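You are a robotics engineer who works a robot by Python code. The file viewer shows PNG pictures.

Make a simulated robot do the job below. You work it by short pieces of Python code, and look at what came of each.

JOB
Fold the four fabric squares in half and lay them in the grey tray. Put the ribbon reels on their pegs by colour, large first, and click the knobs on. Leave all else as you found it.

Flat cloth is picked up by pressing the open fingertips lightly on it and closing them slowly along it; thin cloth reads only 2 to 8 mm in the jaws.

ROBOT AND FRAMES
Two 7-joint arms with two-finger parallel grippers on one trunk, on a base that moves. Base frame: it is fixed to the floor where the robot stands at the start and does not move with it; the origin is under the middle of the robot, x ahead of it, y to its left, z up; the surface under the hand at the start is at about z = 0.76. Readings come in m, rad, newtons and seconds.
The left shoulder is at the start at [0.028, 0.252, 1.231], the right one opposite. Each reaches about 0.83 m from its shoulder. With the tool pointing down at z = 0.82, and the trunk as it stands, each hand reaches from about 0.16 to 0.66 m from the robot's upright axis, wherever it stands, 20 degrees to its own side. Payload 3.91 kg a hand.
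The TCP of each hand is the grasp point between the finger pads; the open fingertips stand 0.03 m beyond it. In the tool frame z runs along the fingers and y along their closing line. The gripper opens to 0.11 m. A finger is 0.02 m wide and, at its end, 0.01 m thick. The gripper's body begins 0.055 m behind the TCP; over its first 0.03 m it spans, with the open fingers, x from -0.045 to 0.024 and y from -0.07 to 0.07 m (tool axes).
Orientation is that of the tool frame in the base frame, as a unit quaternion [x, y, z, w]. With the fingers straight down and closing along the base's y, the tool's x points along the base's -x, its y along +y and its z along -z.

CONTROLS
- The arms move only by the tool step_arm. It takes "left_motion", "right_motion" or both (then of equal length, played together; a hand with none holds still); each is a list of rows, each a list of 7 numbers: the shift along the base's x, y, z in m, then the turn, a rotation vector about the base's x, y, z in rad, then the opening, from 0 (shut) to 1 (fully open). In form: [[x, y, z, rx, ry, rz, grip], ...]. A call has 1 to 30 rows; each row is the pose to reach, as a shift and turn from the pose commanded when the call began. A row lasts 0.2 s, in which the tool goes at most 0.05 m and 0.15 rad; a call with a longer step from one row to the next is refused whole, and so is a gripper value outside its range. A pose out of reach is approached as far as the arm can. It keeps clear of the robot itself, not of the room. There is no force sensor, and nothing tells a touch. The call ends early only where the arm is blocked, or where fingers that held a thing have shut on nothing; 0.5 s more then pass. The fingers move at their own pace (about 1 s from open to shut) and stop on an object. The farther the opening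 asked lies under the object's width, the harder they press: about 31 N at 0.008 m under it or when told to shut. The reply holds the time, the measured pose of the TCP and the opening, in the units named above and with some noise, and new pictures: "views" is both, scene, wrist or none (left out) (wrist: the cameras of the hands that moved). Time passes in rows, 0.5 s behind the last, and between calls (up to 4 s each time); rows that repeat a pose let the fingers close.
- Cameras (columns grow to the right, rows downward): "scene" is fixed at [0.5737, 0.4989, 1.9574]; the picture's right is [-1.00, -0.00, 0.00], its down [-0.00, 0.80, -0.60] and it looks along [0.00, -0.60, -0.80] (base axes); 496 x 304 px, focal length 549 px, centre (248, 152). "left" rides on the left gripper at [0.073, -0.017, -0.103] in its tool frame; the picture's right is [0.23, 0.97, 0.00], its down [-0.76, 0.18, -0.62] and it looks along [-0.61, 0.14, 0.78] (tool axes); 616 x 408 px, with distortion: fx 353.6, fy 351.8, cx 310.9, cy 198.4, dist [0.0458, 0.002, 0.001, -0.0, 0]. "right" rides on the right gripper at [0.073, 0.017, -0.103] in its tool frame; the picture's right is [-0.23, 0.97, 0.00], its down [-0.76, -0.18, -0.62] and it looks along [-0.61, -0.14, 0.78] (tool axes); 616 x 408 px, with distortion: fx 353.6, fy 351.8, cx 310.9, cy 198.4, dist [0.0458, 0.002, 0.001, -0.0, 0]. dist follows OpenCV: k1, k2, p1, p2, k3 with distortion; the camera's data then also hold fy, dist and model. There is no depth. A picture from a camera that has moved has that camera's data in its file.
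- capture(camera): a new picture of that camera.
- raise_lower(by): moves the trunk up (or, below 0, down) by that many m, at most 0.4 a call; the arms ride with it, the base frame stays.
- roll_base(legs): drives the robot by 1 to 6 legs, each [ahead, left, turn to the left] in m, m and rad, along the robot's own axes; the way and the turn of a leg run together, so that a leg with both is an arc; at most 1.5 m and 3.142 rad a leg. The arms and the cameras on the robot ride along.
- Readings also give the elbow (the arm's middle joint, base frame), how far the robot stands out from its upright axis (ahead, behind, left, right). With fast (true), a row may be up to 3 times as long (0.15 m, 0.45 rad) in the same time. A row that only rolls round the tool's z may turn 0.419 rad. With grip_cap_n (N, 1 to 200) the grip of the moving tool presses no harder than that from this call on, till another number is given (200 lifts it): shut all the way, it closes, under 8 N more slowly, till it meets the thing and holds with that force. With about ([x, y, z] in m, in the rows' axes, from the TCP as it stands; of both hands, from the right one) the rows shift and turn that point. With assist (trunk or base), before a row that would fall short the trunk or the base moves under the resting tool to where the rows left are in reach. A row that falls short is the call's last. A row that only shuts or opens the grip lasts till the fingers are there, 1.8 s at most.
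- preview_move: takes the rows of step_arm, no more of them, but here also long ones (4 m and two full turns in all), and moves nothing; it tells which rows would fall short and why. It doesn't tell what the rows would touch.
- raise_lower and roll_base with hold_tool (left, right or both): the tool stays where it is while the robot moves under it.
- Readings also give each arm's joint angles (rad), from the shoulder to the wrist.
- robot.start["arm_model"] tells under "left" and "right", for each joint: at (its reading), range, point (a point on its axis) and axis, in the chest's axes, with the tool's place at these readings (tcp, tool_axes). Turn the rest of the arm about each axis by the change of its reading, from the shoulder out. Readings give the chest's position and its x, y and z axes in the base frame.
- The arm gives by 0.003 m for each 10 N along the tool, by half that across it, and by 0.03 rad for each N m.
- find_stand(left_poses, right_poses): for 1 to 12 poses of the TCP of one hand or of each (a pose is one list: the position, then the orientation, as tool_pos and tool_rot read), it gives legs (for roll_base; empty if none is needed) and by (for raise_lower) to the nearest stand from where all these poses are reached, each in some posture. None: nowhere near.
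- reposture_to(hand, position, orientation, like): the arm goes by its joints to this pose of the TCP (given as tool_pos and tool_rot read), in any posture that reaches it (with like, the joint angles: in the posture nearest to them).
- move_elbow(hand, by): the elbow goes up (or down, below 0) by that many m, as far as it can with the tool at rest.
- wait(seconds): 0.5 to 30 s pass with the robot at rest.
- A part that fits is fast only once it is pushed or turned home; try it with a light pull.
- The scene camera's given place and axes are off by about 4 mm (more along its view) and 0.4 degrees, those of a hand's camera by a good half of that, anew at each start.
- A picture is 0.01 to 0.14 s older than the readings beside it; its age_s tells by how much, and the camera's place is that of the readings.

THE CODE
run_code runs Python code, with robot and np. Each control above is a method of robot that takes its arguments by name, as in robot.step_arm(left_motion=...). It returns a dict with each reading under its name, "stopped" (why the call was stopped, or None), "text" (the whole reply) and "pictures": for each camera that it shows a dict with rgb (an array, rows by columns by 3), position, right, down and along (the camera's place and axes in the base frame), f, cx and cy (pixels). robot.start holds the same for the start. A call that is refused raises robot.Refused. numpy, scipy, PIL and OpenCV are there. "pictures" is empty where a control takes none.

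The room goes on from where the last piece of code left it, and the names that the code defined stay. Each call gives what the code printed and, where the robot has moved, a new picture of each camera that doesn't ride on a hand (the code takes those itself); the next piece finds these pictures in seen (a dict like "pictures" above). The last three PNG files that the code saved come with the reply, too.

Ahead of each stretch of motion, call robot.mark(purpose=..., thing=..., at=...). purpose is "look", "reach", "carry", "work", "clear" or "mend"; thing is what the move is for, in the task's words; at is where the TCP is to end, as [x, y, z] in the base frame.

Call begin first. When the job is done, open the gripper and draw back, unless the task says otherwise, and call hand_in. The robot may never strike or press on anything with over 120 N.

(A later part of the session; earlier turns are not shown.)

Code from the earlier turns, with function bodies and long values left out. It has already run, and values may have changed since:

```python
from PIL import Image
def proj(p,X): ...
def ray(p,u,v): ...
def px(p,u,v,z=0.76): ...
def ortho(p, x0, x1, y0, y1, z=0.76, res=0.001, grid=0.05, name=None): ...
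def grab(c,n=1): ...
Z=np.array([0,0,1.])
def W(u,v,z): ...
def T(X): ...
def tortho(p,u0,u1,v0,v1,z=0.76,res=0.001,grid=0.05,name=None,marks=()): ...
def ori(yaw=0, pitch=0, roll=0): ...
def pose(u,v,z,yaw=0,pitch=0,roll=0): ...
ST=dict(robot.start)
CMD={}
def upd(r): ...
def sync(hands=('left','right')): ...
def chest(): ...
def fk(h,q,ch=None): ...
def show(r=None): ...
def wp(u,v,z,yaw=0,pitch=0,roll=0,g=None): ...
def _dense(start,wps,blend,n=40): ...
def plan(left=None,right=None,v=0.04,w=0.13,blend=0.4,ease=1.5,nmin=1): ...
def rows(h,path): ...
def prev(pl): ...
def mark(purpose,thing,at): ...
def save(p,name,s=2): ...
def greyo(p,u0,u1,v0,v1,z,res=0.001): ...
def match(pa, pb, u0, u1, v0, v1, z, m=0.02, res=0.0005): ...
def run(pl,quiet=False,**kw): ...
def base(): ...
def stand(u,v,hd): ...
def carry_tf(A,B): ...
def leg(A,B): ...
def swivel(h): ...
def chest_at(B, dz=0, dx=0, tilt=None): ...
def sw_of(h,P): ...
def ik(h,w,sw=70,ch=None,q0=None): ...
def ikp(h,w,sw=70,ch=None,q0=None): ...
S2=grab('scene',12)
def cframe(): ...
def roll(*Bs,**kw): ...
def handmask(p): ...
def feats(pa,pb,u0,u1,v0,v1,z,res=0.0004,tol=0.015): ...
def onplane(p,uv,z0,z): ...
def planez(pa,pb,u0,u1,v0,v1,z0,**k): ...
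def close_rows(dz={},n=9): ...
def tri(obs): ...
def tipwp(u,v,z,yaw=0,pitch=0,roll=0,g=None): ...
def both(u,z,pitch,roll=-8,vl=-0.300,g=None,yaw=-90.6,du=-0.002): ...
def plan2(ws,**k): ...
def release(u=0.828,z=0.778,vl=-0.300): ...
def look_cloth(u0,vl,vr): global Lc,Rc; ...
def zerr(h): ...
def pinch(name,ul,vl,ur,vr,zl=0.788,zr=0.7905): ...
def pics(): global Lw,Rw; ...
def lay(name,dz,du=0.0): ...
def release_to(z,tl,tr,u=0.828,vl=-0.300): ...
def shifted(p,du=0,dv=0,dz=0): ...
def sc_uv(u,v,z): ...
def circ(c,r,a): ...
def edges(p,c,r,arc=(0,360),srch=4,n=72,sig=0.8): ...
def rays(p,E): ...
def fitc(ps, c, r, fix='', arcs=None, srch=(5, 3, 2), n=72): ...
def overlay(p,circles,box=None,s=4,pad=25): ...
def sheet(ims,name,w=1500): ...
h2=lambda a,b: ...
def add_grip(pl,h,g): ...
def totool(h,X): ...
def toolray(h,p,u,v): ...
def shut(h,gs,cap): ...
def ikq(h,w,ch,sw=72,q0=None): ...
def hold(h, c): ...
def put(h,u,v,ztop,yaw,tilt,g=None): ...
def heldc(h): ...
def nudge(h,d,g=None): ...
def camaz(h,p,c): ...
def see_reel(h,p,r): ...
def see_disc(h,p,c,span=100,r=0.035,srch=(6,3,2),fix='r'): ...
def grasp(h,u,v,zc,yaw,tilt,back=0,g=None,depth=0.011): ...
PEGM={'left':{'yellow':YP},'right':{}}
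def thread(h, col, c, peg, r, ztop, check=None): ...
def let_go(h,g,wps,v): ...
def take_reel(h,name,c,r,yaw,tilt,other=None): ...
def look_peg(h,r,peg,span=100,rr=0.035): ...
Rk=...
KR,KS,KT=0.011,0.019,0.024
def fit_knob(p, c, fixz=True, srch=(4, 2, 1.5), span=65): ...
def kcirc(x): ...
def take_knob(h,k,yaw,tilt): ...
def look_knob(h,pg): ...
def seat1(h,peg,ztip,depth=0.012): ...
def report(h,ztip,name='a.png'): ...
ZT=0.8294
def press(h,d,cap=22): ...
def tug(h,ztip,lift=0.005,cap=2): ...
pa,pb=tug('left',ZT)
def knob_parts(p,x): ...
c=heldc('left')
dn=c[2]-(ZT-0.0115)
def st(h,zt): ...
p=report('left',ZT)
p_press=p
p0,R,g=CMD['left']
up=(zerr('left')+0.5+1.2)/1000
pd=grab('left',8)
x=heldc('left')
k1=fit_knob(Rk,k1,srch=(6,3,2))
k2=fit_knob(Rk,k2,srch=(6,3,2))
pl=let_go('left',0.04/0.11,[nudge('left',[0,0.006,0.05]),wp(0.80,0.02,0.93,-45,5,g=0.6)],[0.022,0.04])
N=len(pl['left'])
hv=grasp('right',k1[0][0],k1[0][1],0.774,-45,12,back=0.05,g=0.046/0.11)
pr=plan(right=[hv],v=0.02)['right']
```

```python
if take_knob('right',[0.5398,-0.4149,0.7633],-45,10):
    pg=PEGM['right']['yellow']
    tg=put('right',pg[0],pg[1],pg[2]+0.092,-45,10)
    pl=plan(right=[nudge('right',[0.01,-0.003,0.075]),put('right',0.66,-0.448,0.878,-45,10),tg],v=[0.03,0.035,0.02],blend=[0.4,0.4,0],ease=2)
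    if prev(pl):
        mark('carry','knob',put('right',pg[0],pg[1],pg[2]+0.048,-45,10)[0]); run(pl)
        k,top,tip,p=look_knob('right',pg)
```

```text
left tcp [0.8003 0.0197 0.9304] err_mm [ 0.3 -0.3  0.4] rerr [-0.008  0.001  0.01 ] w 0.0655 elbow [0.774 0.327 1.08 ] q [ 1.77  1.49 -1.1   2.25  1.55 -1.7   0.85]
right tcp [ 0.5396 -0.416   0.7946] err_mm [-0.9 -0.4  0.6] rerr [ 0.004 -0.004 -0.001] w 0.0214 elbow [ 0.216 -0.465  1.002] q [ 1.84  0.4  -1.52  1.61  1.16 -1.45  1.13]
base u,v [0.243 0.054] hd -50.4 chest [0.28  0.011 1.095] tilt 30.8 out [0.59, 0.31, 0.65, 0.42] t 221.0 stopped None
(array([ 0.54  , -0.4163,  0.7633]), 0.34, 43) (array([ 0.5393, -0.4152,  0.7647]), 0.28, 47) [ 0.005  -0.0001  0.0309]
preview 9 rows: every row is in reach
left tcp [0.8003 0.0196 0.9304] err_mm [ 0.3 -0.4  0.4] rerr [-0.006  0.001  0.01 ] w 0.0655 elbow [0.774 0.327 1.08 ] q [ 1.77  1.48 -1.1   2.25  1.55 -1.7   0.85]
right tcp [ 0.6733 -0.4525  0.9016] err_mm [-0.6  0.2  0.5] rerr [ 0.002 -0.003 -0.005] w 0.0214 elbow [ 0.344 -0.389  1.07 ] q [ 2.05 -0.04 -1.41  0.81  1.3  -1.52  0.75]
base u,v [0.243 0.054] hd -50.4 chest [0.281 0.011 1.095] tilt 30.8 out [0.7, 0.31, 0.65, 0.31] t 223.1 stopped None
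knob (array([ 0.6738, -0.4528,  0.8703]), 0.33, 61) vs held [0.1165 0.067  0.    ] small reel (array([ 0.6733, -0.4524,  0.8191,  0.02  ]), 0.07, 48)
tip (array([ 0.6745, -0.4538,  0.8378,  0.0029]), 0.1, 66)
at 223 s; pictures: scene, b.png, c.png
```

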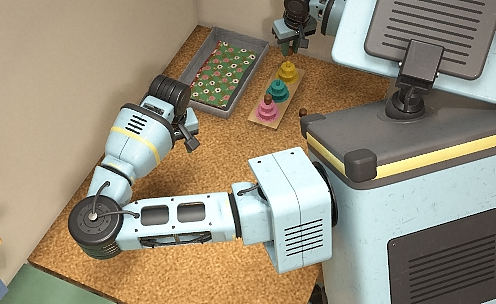

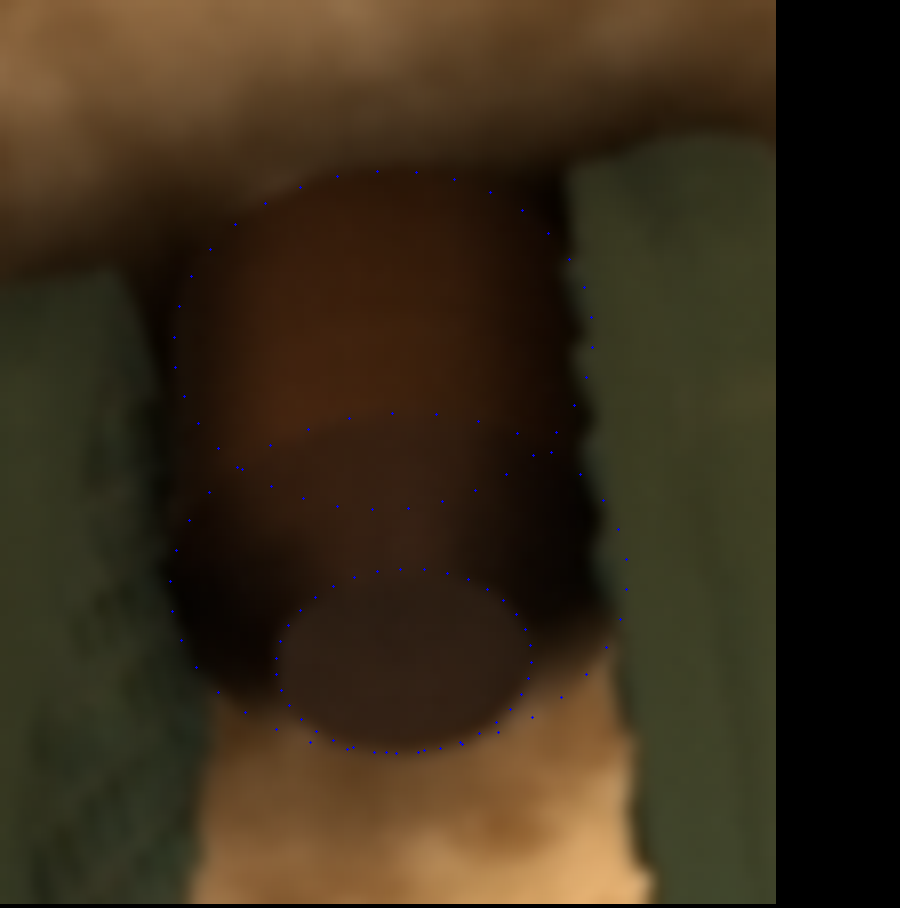

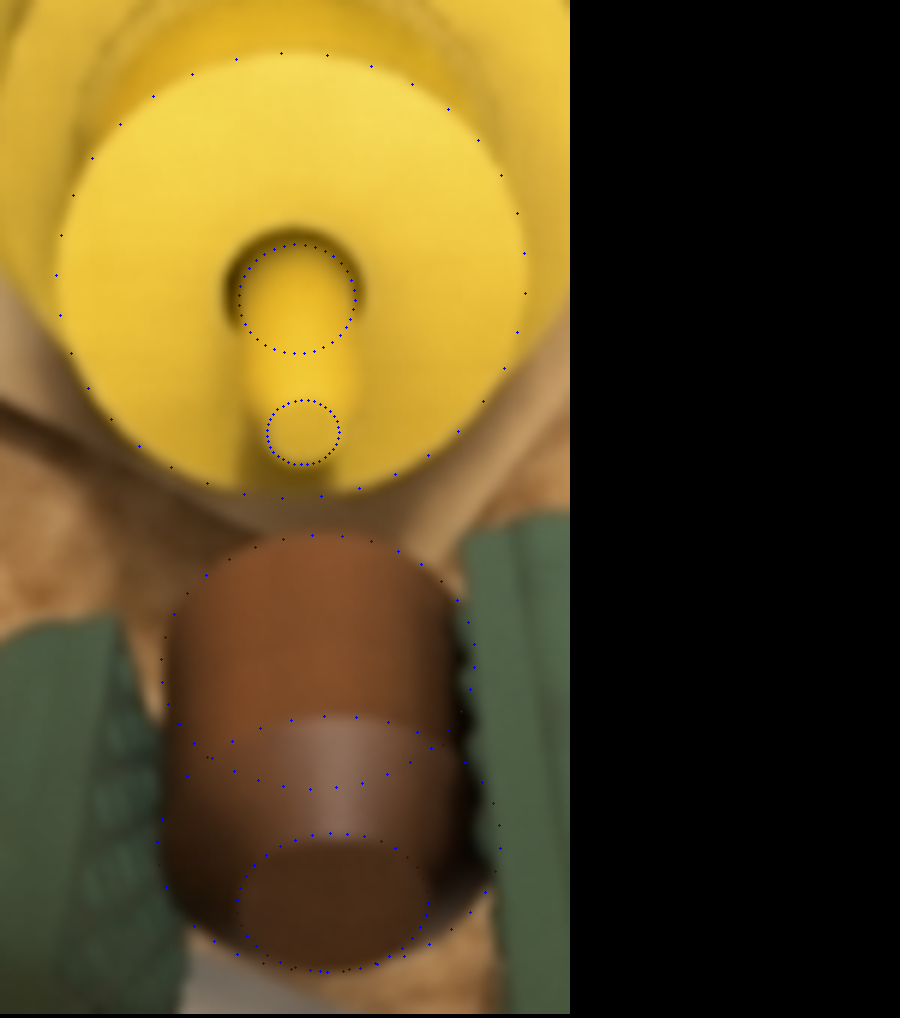

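```python
def seat(h,peg,ztip):
    c=heldc(h); dd=np.array(peg[:2])-c[:2]
    run(plan(**{h:[nudge(h,[dd[0],dd[1],ztip+0.003-c[2]])]},v=0.01),quiet=True)
    c=heldc(h); dd=np.array(peg[:2])-c[:2]; print('above tip: off',dd*1000,'z',(c[2]-ztip)*1000)
    if np.linalg.norm(dd)<0.0004: dd*=0
    run(plan(**{h:[nudge(h,[dd[0]*0.7,dd[1]*0.7,-0.002]),nudge(h,[dd[0]*0.7,dd[1]*0.7,ztip-0.0125-c[2]])]},v=0.004),quiet=True)
    st(h,ztip); d0=ztip-heldc(h)[2]
    if d0<0.008: return False
    mark('work','knob',CMD[h][0]-0.002*Z)
    p0,R,g=CMD[h]; dn=0.0135-zerr(h)/1000+0.0005
    run({h:[[p0,R,0.0]]+[[p0-Z*dn*x,R,0.0] for x in(0.25,0.5,0.75,0.92,1.0)]},grip_cap_n=30,quiet=True); st(h,ztip)
    return True
ZT=0.8385
if seat('right',(0.6742,-0.4533),ZT): p=report('right',ZT)
```

```text
above tip: off [-0.0382  0.4299] z 2.5012817921976627
depth 11.6 zerr 0.9 w 0.0214 xy [ 0.6744 -0.4542]
depth 14.2 zerr 11.4 w 0.0209 xy [ 0.6746 -0.4545]
knob base under tip, mm: by arm 14.2, by picture 11.7 (array([ 0.6743, -0.4538,  0.8268]), 0.27, 63) zerr 11.4
at 228 s; pictures: scene, a.png
```

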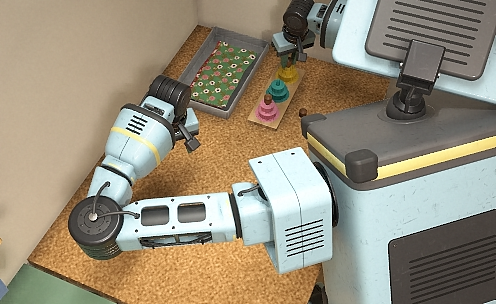

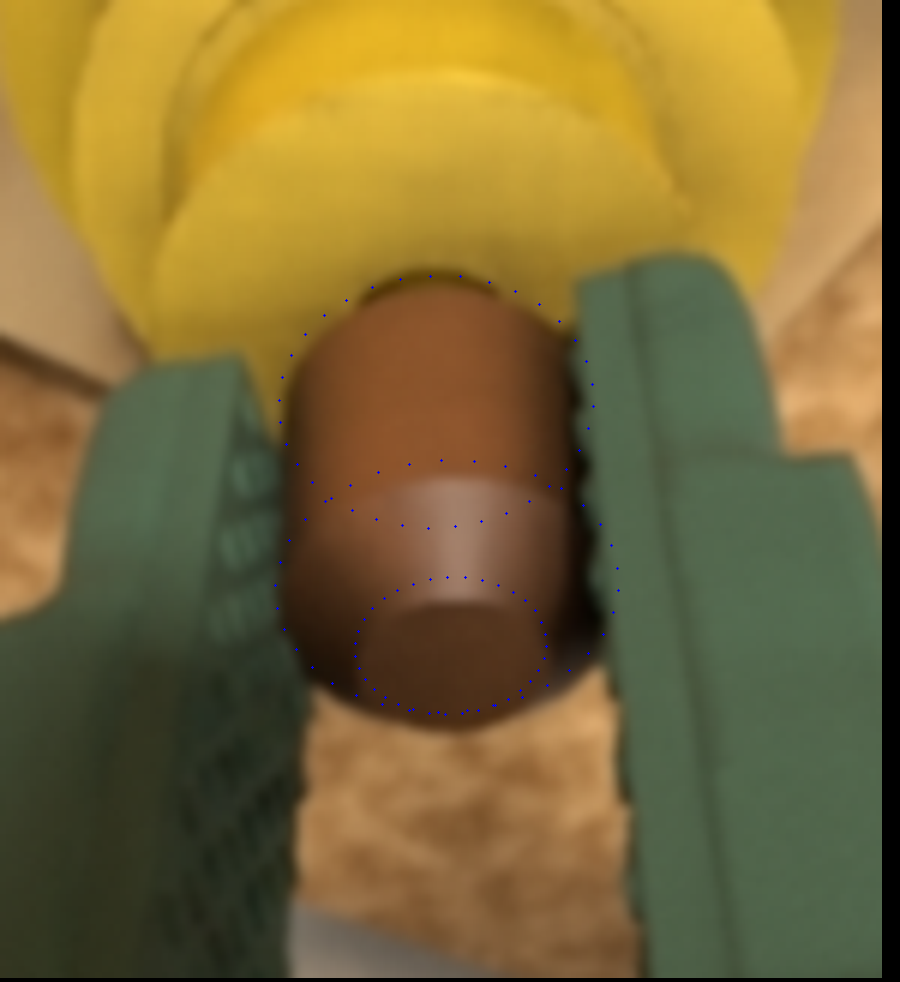

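```python
def pull(h,ztip,mm=1.6):
    d0=(ztip-heldc(h)[2])*1000
    p0,R,g=CMD[h]; up=(zerr(h)+mm)/1000
    run({h:[[p0+Z*up*x,R,0.0] for x in(0.4,0.75,0.92,1.0)]},quiet=True); print('before',round(d0,1)); st(h,ztip)
    return grab(h,8)
def knob_z(q,pg,z):
    az=camaz('',q,pg)
    b=fitc([q],[pg[0],pg[1],z],KR,'uvr',arcs=[[(az-60,az+60)]],srch=(4,2,1.5)); t=fitc([q],[pg[0],pg[1],z+KT],0.006,'uvr',srch=(4,2,1.5))
    print('knob base z %.4f top z %.4f'%(b[0][2],t[0][2]))
pd=pull('right',ZT)
for q in(p,pd): knob_z(q,(0.6742,-0.4533),0.8268)
sheet([overlay(q,kcirc([0.6742,-0.4533,0.8268]),s=5,pad=30) for q in(p,pd)],'a.png',1300)
```

```text
before 14.2
depth 14.2 zerr -1.6 w 0.0209 xy [ 0.6746 -0.4544]
knob base z 0.8271 top z 0.8515
knob base z 0.8274 top z 0.8516
at 229 s; pictures: scene, a.png
```

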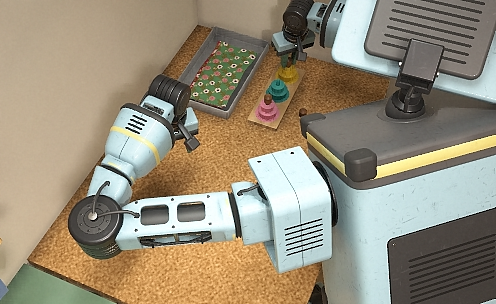

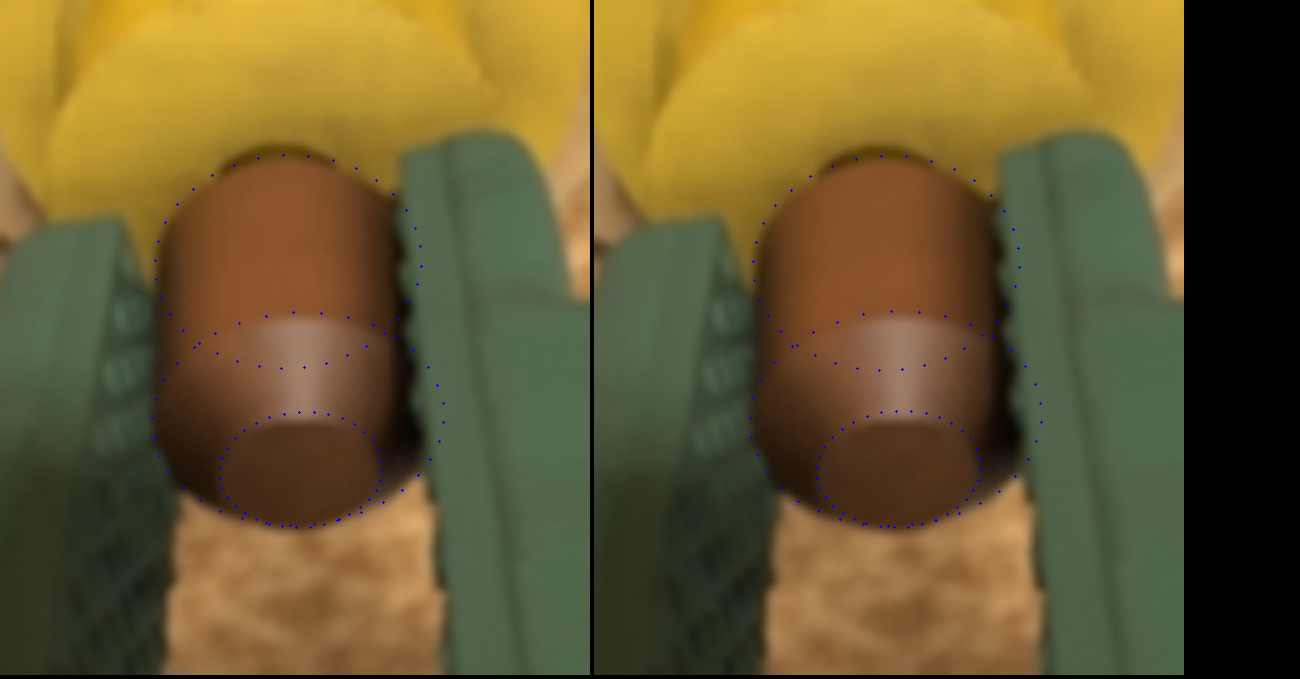

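```python
show()
```

```text
left tcp [0.8004 0.0194 0.9306] err_mm [ 0.4 -0.6  0.6] rerr [-0.005  0.003  0.01 ] w 0.0655 elbow [0.774 0.327 1.081] q [ 1.77  1.49 -1.1   2.25  1.55 -1.69  0.85]
right tcp [ 0.6742 -0.454   0.8556] err_mm [-0.2 -1.1 -1.6] rerr [-0.    -0.005 -0.007] w 0.0209 elbow [ 0.345 -0.386  1.048] q [ 1.98 -0.05 -1.45  0.78  1.27 -1.44  0.75]
base u,v [0.243 0.054] hd -50.4 chest [0.281 0.01  1.096] tilt 30.8 out [0.7, 0.31, 0.65, 0.31] t 228.5 stopped None
at 229 s; pictures: none, as the robot has not moved
```

```python
def slide(h,pg,z,lift=0.004):
    p0,R,g=CMD[h]; lat=np.array(ST[h+'_tool_pos'])-p0; lat[2]=0; z0=ST[h+'_tool_pos'][2]
    run({h:[[p0+lat*0.5,R,0.0]]+[[p0+lat*0.5+Z*lift*(i+1)/3,R,0.0] for i in range(3)]},grip_cap_n=2,quiet=True)
    print('hand rose mm %.1f zerr %.1f'%((ST[h+'_tool_pos'][2]-z0)*1000,zerr(h)))
    q=grab(h,8); knob_z(q,pg,z); sheet([overlay(q,kcirc([pg[0],pg[1],z]),s=5,pad=30)],'a.png',700); return q
q=slide('right',(0.6742,-0.4533),0.8272)
```

```text
hand rose mm 5.0 zerr -0.6
knob base z 0.8273 top z 0.8517
at 230 s; pictures: scene, a.png
```

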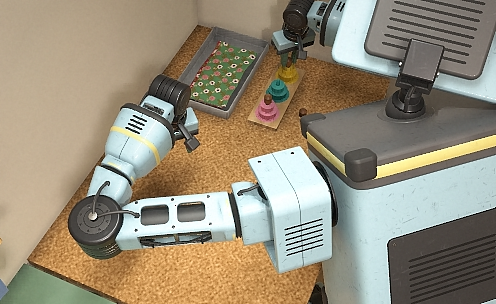

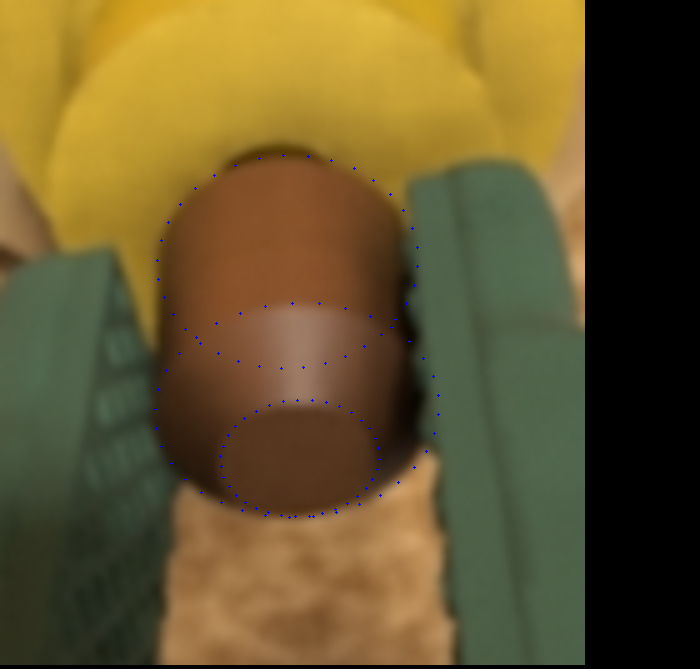

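```python
hv=grasp('right',0.5828,-0.336,0.774,-12,7,back=0.055,g=0.046/0.11)
pl=let_go('right',0.04/0.11,[nudge('right',[-0.005,0.004,0.045]),[hv[0]+W(0.01,-0.01,0.04),ori(-20,7),hv[2]],hv],[0.022,0.035,0.025])
print(min(T(ik('right',w,82)[2][3])[1] for w in pl['right'])); print([T(w[0]).round(3) for w in pl['right']])
if prev(pl):
    mark('reach','knob',grasp('right',0.5828,-0.336,0.774,-12,7)[0]); run(pl)
    Ra=grab('right',8); k=fit_knob(Ra,[0.5828,-0.336,0.7635],srch=(8,3,2)); print(k,fit_knob(Ra,k[0],False))
    sheet([overlay(Ra,kcirc(k[0]),s=8,pad=20)],'b.png',800); save(Ra,'a.png',1)
```

```text
-0.44532325149868296
[array([ 0.674, -0.453,  0.861]), array([ 0.673, -0.453,  0.868]), array([ 0.671, -0.451,  0.888]), array([ 0.663, -0.442,  0.903]), array([ 0.643, -0.415,  0.899]), array([ 0.622, -0.388,  0.894]), array([ 0.601, -0.362,  0.886]), array([ 0.587, -0.344,  0.873]), array([ 0.581, -0.337,  0.852]), array([ 0.579, -0.335,  0.845])]
preview 10 rows: every row is in reach
left tcp [0.8003 0.0196 0.9305] err_mm [ 0.3 -0.4  0.5] rerr [-0.008  0.001  0.01 ] w 0.0655 elbow [0.774 0.327 1.08 ] q [ 1.77  1.49 -1.1   2.25  1.55 -1.7   0.85]
right tcp [ 0.5785 -0.335   0.8445] err_mm [-0.1  0.1 -0.2] rerr [ 0.002 -0.003 -0.004] w 0.0457 elbow [ 0.268 -0.445  1.026] q [ 1.92  0.24 -1.49  1.6   1.31 -1.51  0.69]
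base u,v [0.243 0.054] hd -50.4 chest [0.28  0.011 1.095] tilt 30.8 out [0.56, 0.31, 0.65, 0.36] t 232.3 stopped None
(array([ 0.5833, -0.3361,  0.7635]), 0.55, 23) (array([ 0.5778, -0.3363,  0.7721]), 0.09, 32)
at 232 s; pictures: scene, b.png, a.png
```

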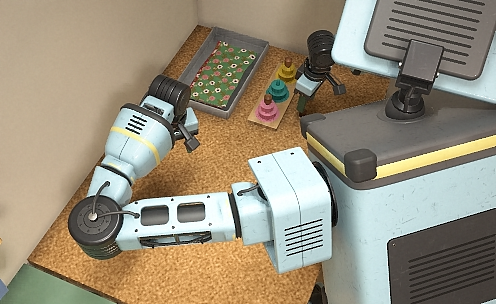

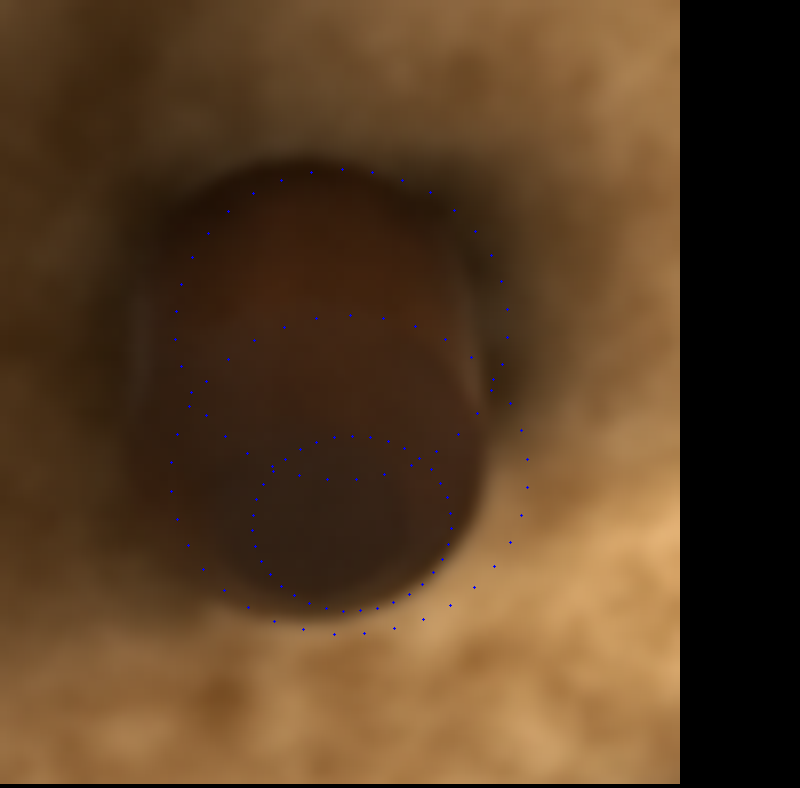

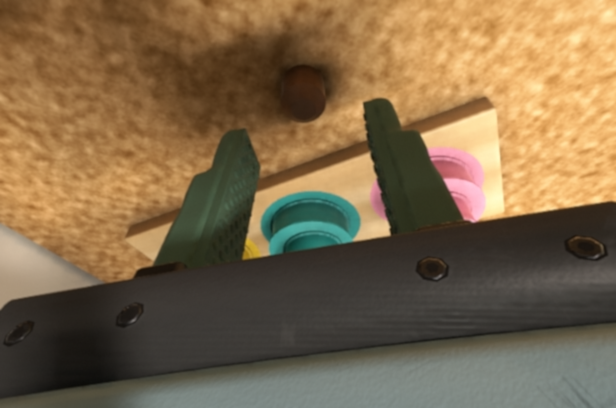

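```python
def bright(p): q=dict(p); q['rgb']=np.clip(255*(p['rgb']/255.)**0.5*1.6,0,255).astype(np.uint8); return q
_fk=fit_knob
def fit_knob(p,c,fixz=True,srch=(4,2,1.5),span=65):
    uv=proj(p,W(c[0],c[1],c[2]+0.015)).astype(int); m=p['rgb'][uv[1]-5:uv[1]+5,uv[0]-5:uv[0]+5].mean()
    return _fk(bright(p) if m<45 else p,c,fixz,srch,span)
k=fit_knob(Ra,[0.582,-0.3388,0.7635],srch=(3,2,1.5)); print(k,fit_knob(Ra,k[0],False))
sheet([overlay(bright(Ra),kcirc(k[0]),s=8,pad=20)],'a.png',800)
if k[1]<0.4: print(take_knob('right',k[0],-12,7))
```

```text
(array([ 0.5814, -0.3381,  0.7635]), 0.16, 52) (array([ 0.5809, -0.3379,  0.7645]), 0.17, 51)
left tcp [0.8002 0.0196 0.9305] err_mm [ 0.2 -0.4  0.5] rerr [-0.008  0.001  0.01 ] w 0.0655 elbow [0.774 0.327 1.08 ] q [ 1.77  1.49 -1.1   2.25  1.55 -1.7   0.85]
right tcp [ 0.5827 -0.3391  0.7939] err_mm [-0.7 -0.6 -0.2] rerr [ 0.005 -0.005 -0.007] w 0.0212 elbow [ 0.269 -0.438  0.999] q [ 1.84  0.22 -1.53  1.53  1.24 -1.44  0.66]
base u,v [0.243 0.054] hd -50.4 chest [0.28  0.011 1.095] tilt 30.8 out [0.57, 0.31, 0.65, 0.36] t 235.5 stopped None
(array([ 0.5823, -0.339 ,  0.7635]), 0.42, 64) (array([ 0.5811, -0.3384,  0.7652]), 0.36, 60) [ 0.0042 -0.0001  0.0301]
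True
at 236 s; pictures: scene, a.png, b.png
```

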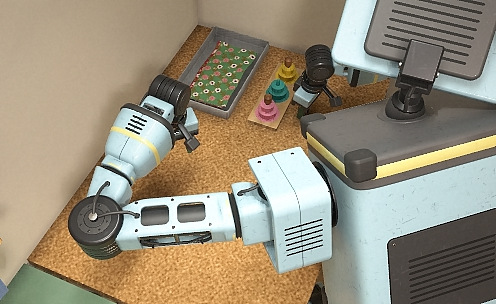

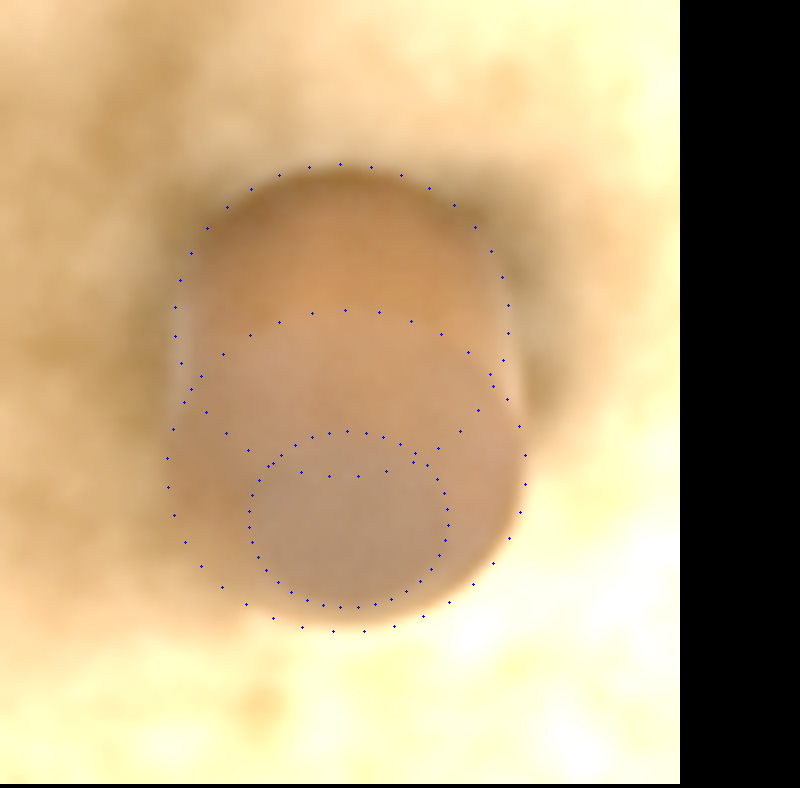

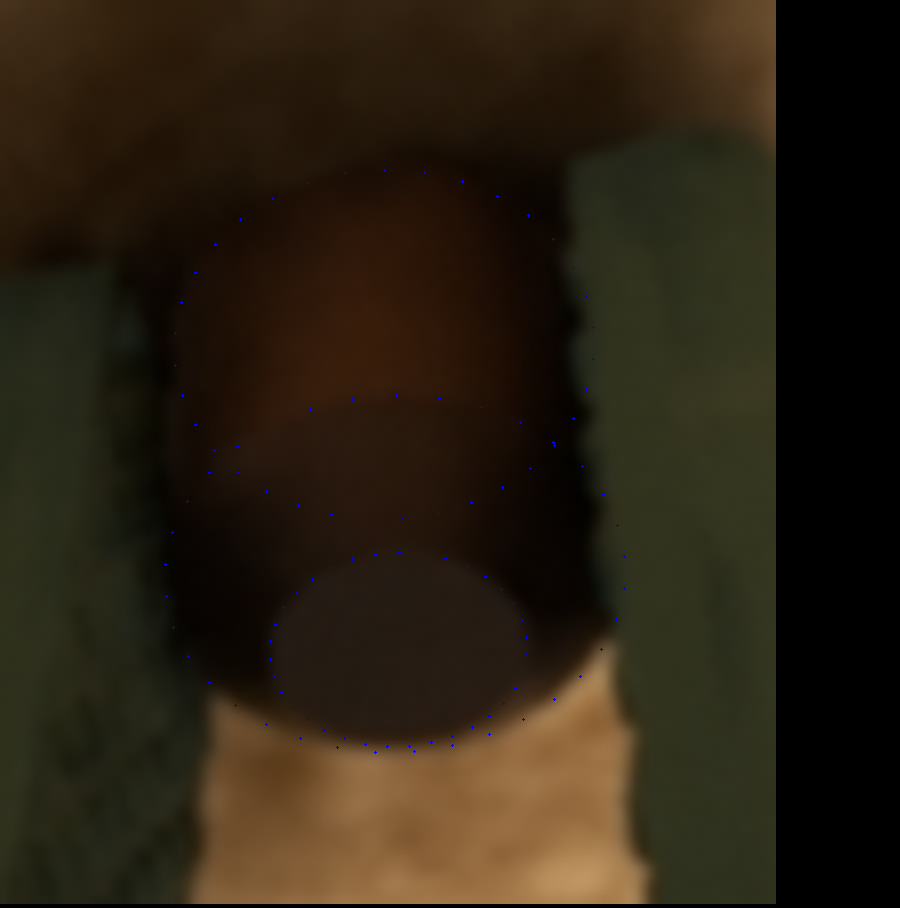

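```python
pg=PEGM['right']['teal'].copy(); pg[2]=0.7778
tg=put('right',pg[0],pg[1],pg[2]+0.092,-35,7)
pl=plan(right=[nudge('right',[0.003,-0.002,0.08]),put('right',0.66,-0.37,0.879,-33,7),tg],v=[0.03,0.03,0.02],blend=[0.35,0.4,0],ease=2)
if prev(pl):
    mark('carry','knob',put('right',pg[0],pg[1],pg[2]+0.048,-35,7)[0]); run(pl)
    k,top,tip,p=look_knob('right',pg)
```

```text
preview 9 rows: every row is in reach
left tcp [0.8002 0.0195 0.9305] err_mm [ 0.2 -0.5  0.5] rerr [-0.006  0.001  0.01 ] w 0.0655 elbow [0.774 0.327 1.08 ] q [ 1.77  1.48 -1.1   2.25  1.55 -1.7   0.85]
right tcp [ 0.6757 -0.3741  0.9005] err_mm [0.1 0.2 0.3] rerr [ 0.005  0.003 -0.006] w 0.0212 elbow [ 0.35  -0.383  1.068] q [ 2.04 -0.07 -1.43  0.98  1.35 -1.57  0.78]
base u,v [0.243 0.054] hd -50.4 chest [0.28  0.011 1.096] tilt 30.8 out [0.65, 0.31, 0.65, 0.31] t 237.6 stopped None
knob (array([ 0.6749, -0.3735,  0.8701]), 0.45, 66) vs held [-0.2121  0.2684  0.    ] small reel (array([ 0.6747, -0.373 ,  0.8186,  0.02  ]), 0.05, 47)
tip (array([ 0.6746, -0.3747,  0.8378,  0.0029]), 0.25, 63)
at 238 s; pictures: scene, c.png
```

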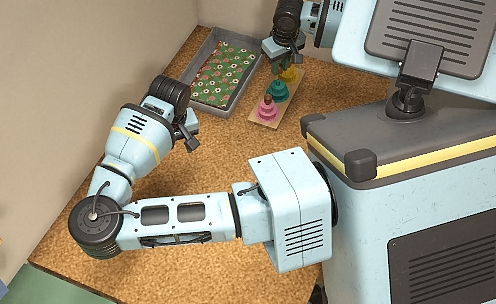

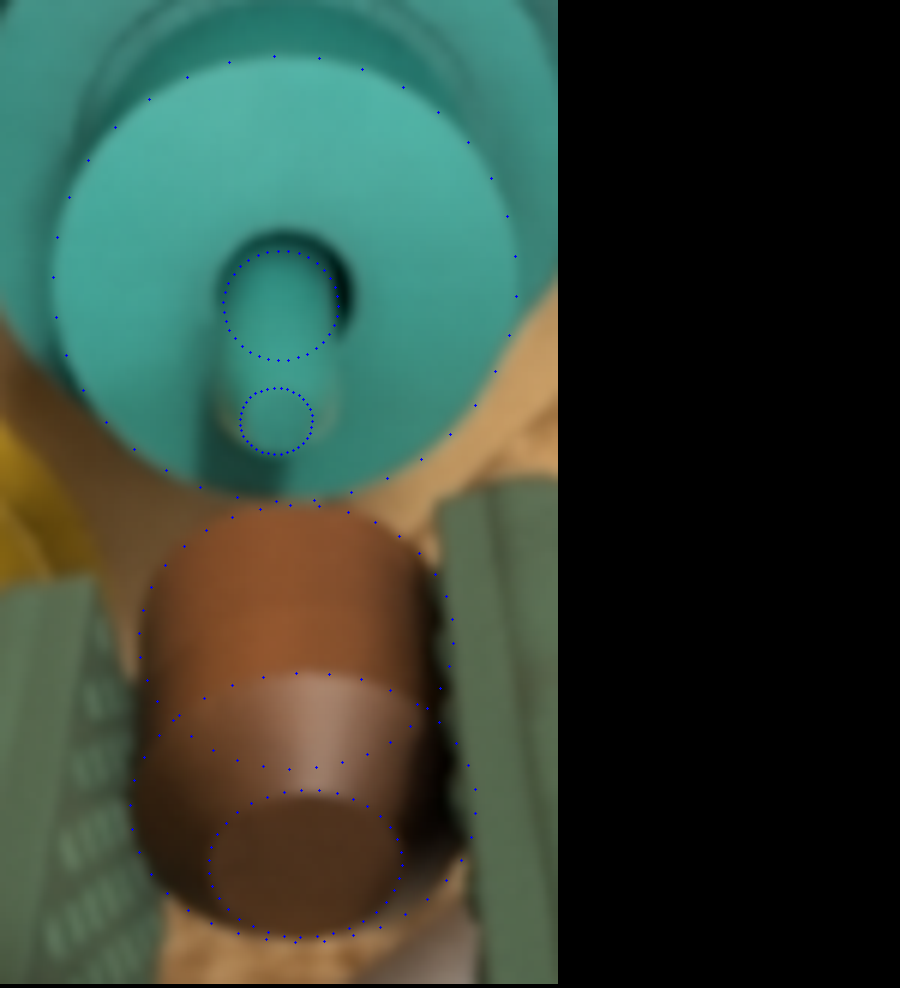

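```python
ZT=0.8382; pg=(0.6746,-0.3741)
if seat('right',pg,ZT):
    pd=pull('right',ZT,1.0); knob_z(pd,pg,0.827)
    q=slide('right',pg,0.827)
```

```text
above tip: off [0.0382 0.292 ] z 3.2040388040333045
depth 11.1 zerr 1.9 w 0.0214 xy [ 0.6748 -0.3749]
depth 13.4 zerr 11.7 w 0.0209 xy [ 0.6751 -0.3751]
before 13.4
depth 13.4 zerr -1.0 w 0.0207 xy [ 0.6752 -0.3752]
knob base z 0.8275 top z 0.8515
hand rose mm 4.1 zerr -0.9
knob base z 0.8276 top z 0.8517
at 244 s; pictures: scene, a.png
```

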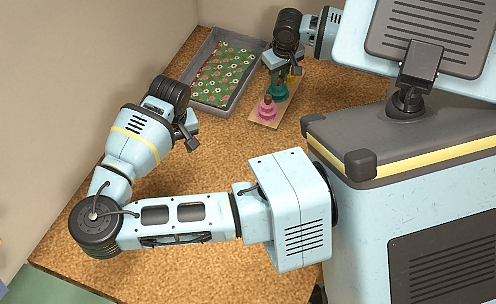

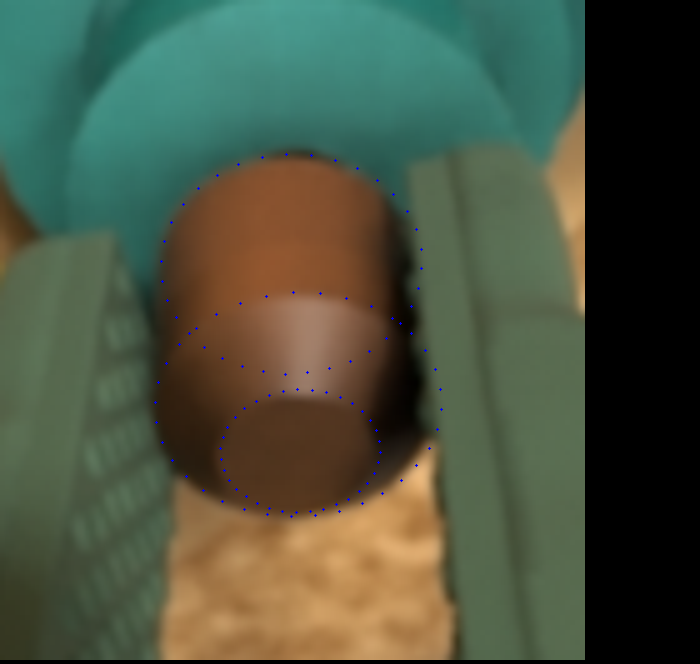

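```python
pl=let_go('right',0.04/0.11,[nudge('right',[-0.005,0.003,0.05]),wp(0.56,-0.27,0.965,-30,18,g=1.0)],[0.022,0.035])
N=len(pl['right']); p0,R,g=CMD['left']
pl['left']=[[p0,R,float(x)] for x in np.r_[g,np.linspace(g,1,N-1)]]
print(min(T(ik('right',w,85)[2][3])[1] for w in pl['right']))
if prev(pl):
    mark('clear','knob',pl['right'][-1][0]); run(pl)
    Rf=grab('right',8); save(Rf,'a.png'); Sf=grab('scene',12)
    Image.fromarray(Sf['rgb']).crop((150,10,350,150)).resize((1400,980),Image.BICUBIC).save('b.png')
    A=tortho(Sf,0.6,1.06,-0.62,-0.15,z=0.77,res=0.0007); B=tortho(S2,0.6,1.06,-0.62,-0.15,z=0.77,res=0.0007); sheet([B,A],'c.png',1400)
```

```text
-0.45597777106072523
preview 10 rows: every row is in reach
left tcp [0.7998 0.0192 0.9306] err_mm [-0.2 -0.8  0.6] rerr [-0.005 -0.006  0.01 ] w 0.1100 elbow [0.774 0.326 1.08 ] q [ 1.77  1.48 -1.1   2.25  1.54 -1.7   0.86]
right tcp [ 0.5586 -0.2702  0.9653] err_mm [-1.4 -0.2  0.3] rerr [ 0.    -0.002 -0.002] w 0.1100 elbow [ 0.263 -0.454  1.07 ] q [ 2.04  0.26 -1.31  1.91  1.37 -1.59  1.26]
base u,v [0.243 0.054] hd -50.4 chest [0.28  0.011 1.095] tilt 30.8 out [0.49, 0.31, 0.65, 0.37] t 246.4 stopped None
at 246 s; pictures: scene, a.png, b.png, c.png
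```

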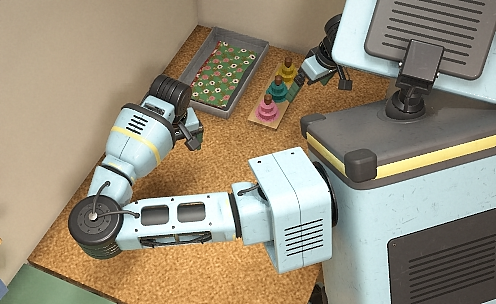

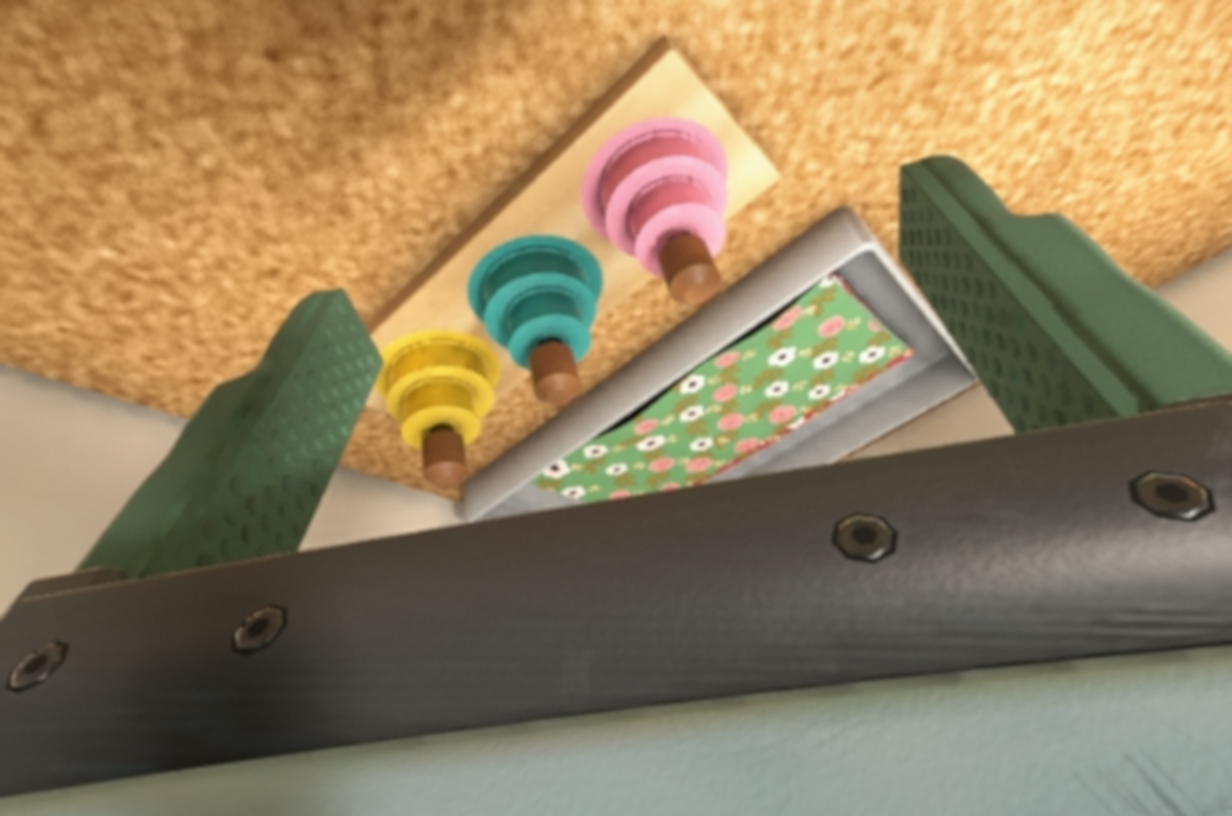

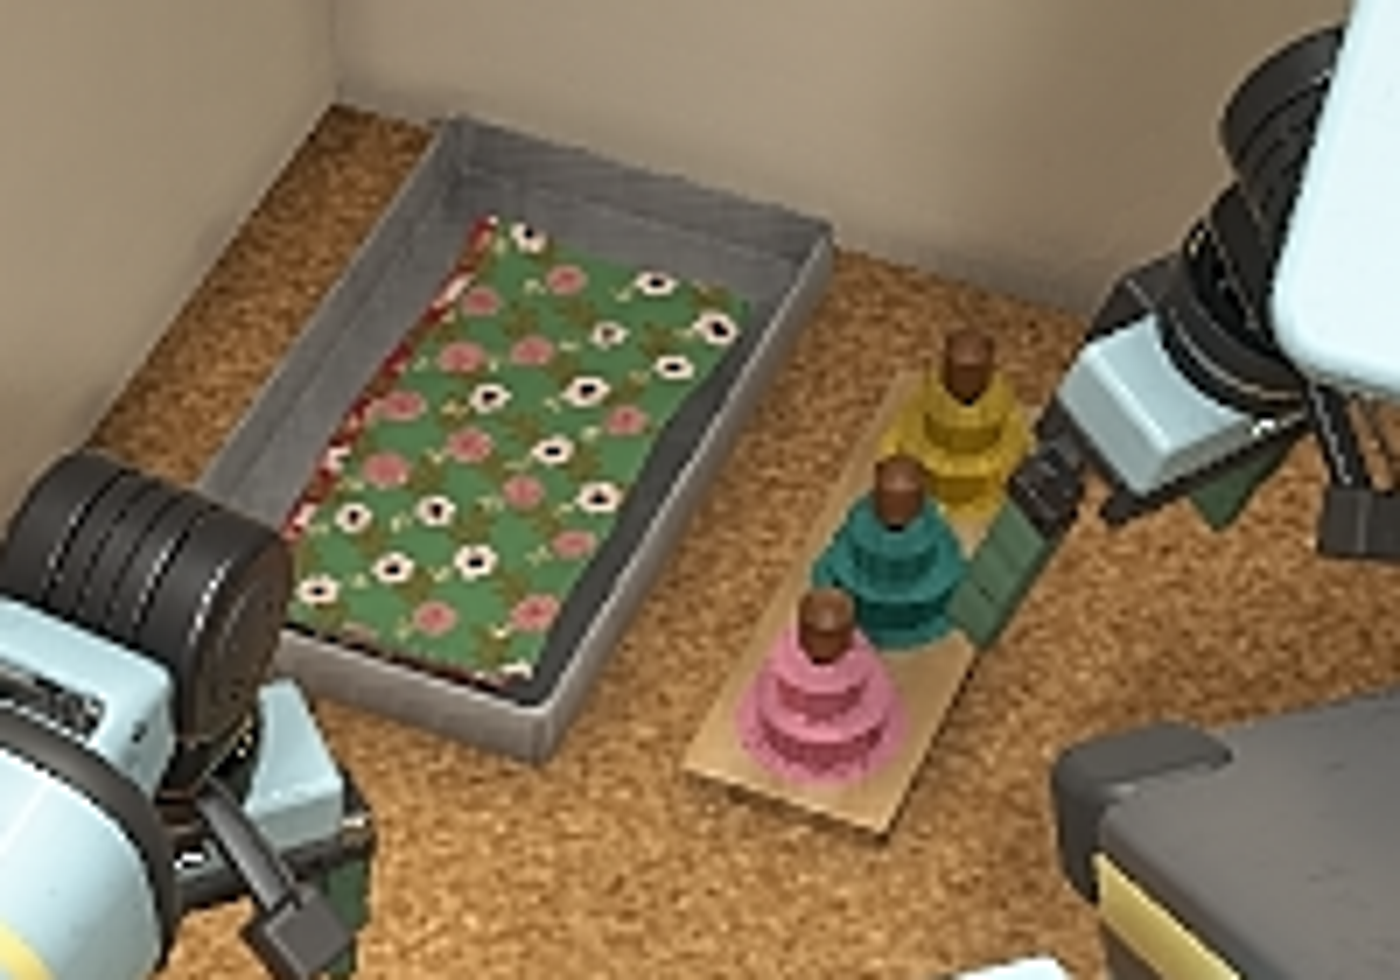

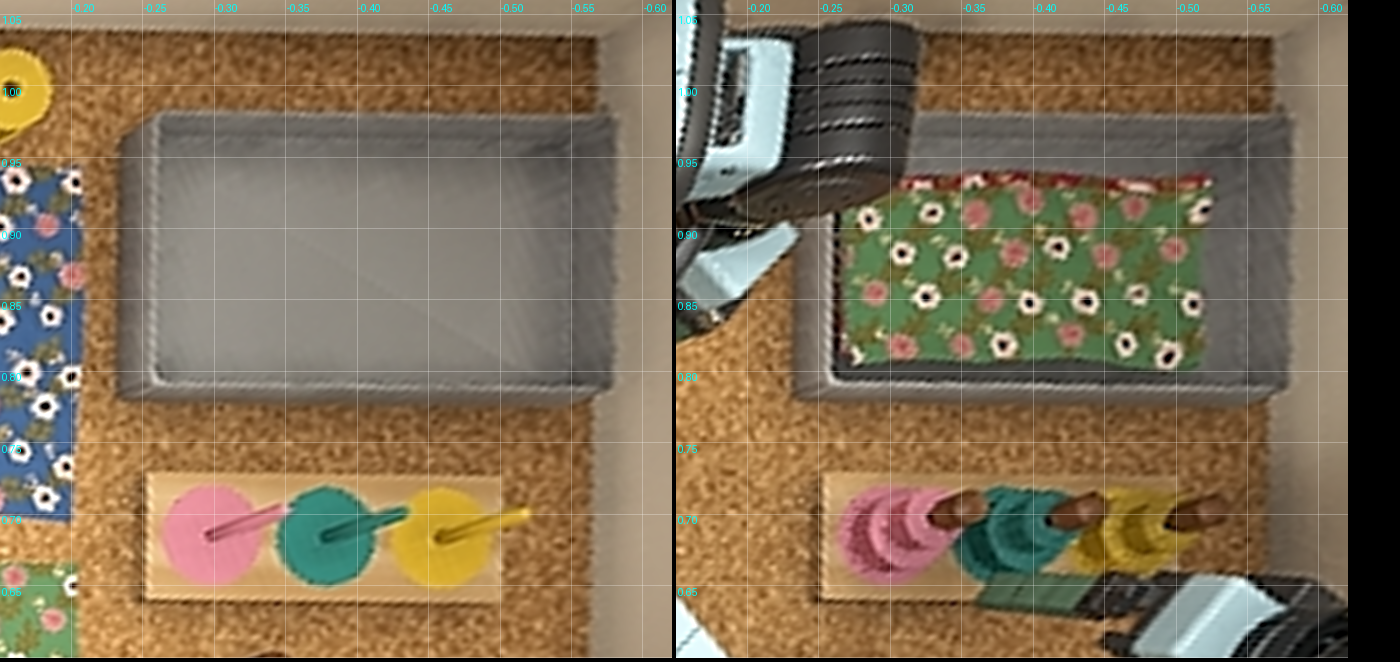

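```python
cs=[]
for col in('pink','teal','yellow'):
    pg=PEGM['right'][col]; az=camaz('',Rf,pg)
    d=fitc([Rf],[pg[0],pg[1],0.7778],0.035,'zr',arcs=[[(az-75,az+75)]],srch=(4,2,1.5))
    b=fitc([Rf],[d[0][0],d[0][1],0.827],KR,'uvr',arcs=[[(az-60,az+60)]],srch=(3,2,1.5))
    s=fitc([Rf],[d[0][0],d[0][1],0.846],KR,'uvr',arcs=[[(az-50,az+50)]],srch=(3,2,1.5))
    print(col,d[0][:2],'base z %.4f shoulder z %.4f'%(b[0][2],s[0][2]),b[1:],s[1:]); cs+=[b[0],s[0]]
sheet([overlay(Rf,cs,s=6,pad=25)],'a.png',1300)
```

```text
pink [ 0.6779 -0.2925] base z 0.8265 shoulder z 0.8464 (1.07, 4) (0.66, 13)
teal [ 0.6703 -0.375 ] base z 0.8249 shoulder z 0.8440 (0.08, 20) (0.09, 20)
yellow [ 0.6757 -0.4504] base z 0.8265 shoulder z 0.8265 (0.69, 8) (0.94, 7)
at 246 s; pictures: a.png
```

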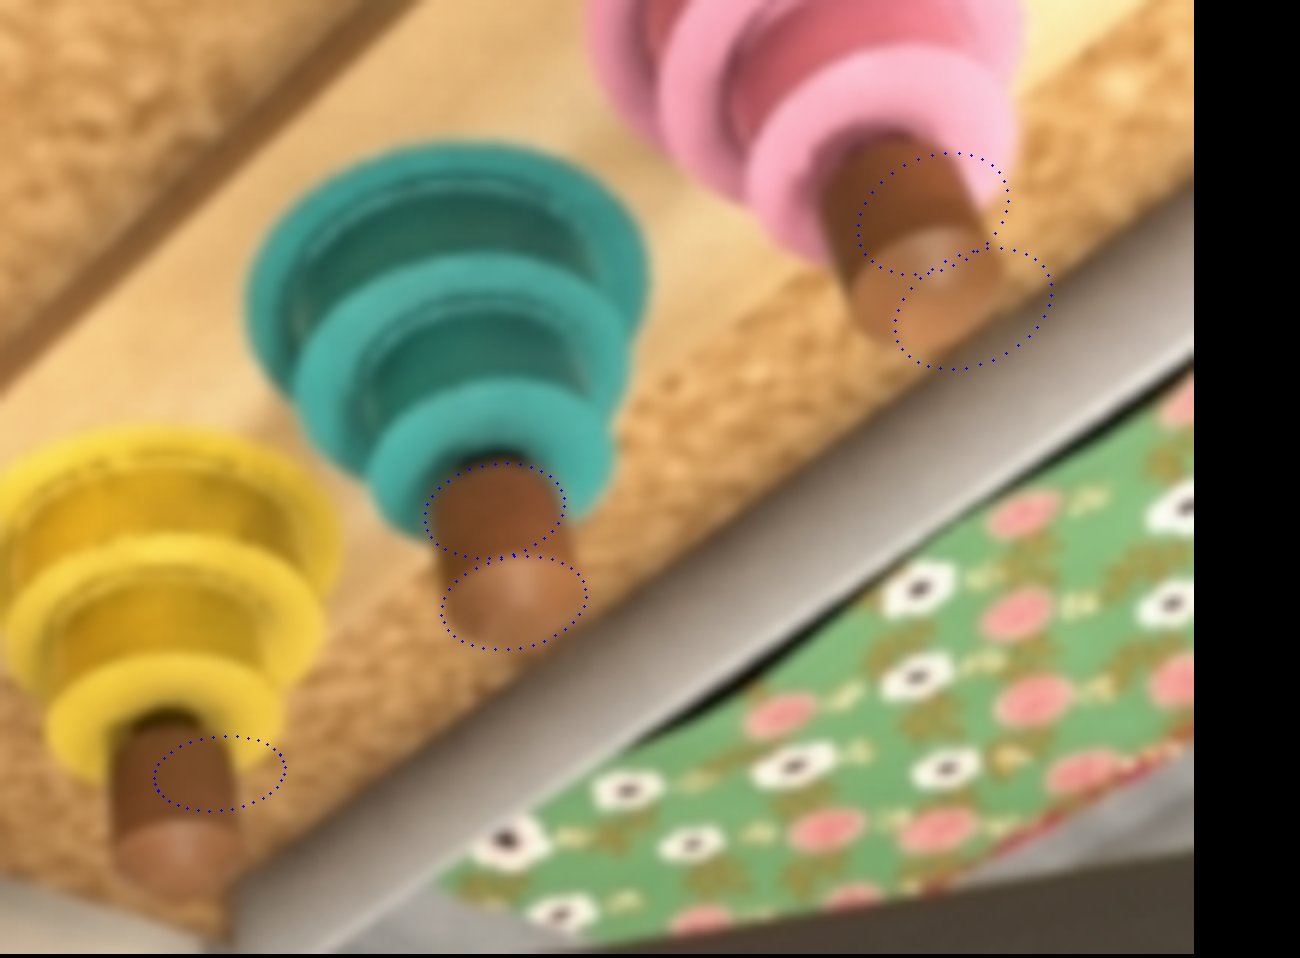

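```python
cs=[]
for col in('pink','teal','yellow'):
    pg=PEGM['right'][col]+[-0.0048,-0.001,0]; az=camaz('',Rf,pg)
    d=fitc([Rf],[pg[0],pg[1],0.7778],0.035,'zr',arcs=[[(az-75,az+75)]],srch=(2,1.5,1))
    b=fitc([Rf],[d[0][0],d[0][1],0.825],KR,'uvr',arcs=[[(az-60,az+60)]],srch=(2,1.5))
    s=fitc([Rf],[d[0][0],d[0][1],0.844],KR,'uvr',arcs=[[(az-50,az+50)]],srch=(2,1.5))
    print(col,d[0][:2],d[1:],'base z %.4f shoulder z %.4f'%(b[0][2],s[0][2]),b[1:],s[1:]); cs+=[b[0],s[0]]
```

```text
pink [ 0.6716 -0.2953] (0.07, 30) base z 0.8244 shoulder z 0.8445 (0.62, 9) (0.1, 19)
teal [ 0.6703 -0.375 ] (0.12, 30) base z 0.8249 shoulder z 0.8440 (0.09, 20) (0.14, 20)
yellow [ 0.6683 -0.4546] (0.25, 26) base z 0.8245 shoulder z 0.8440 (0.07, 6) (0.08, 20)
at 246 s; pictures: none, as the robot has not moved
```

Request:
hand_in()

```text
Handed in.
```

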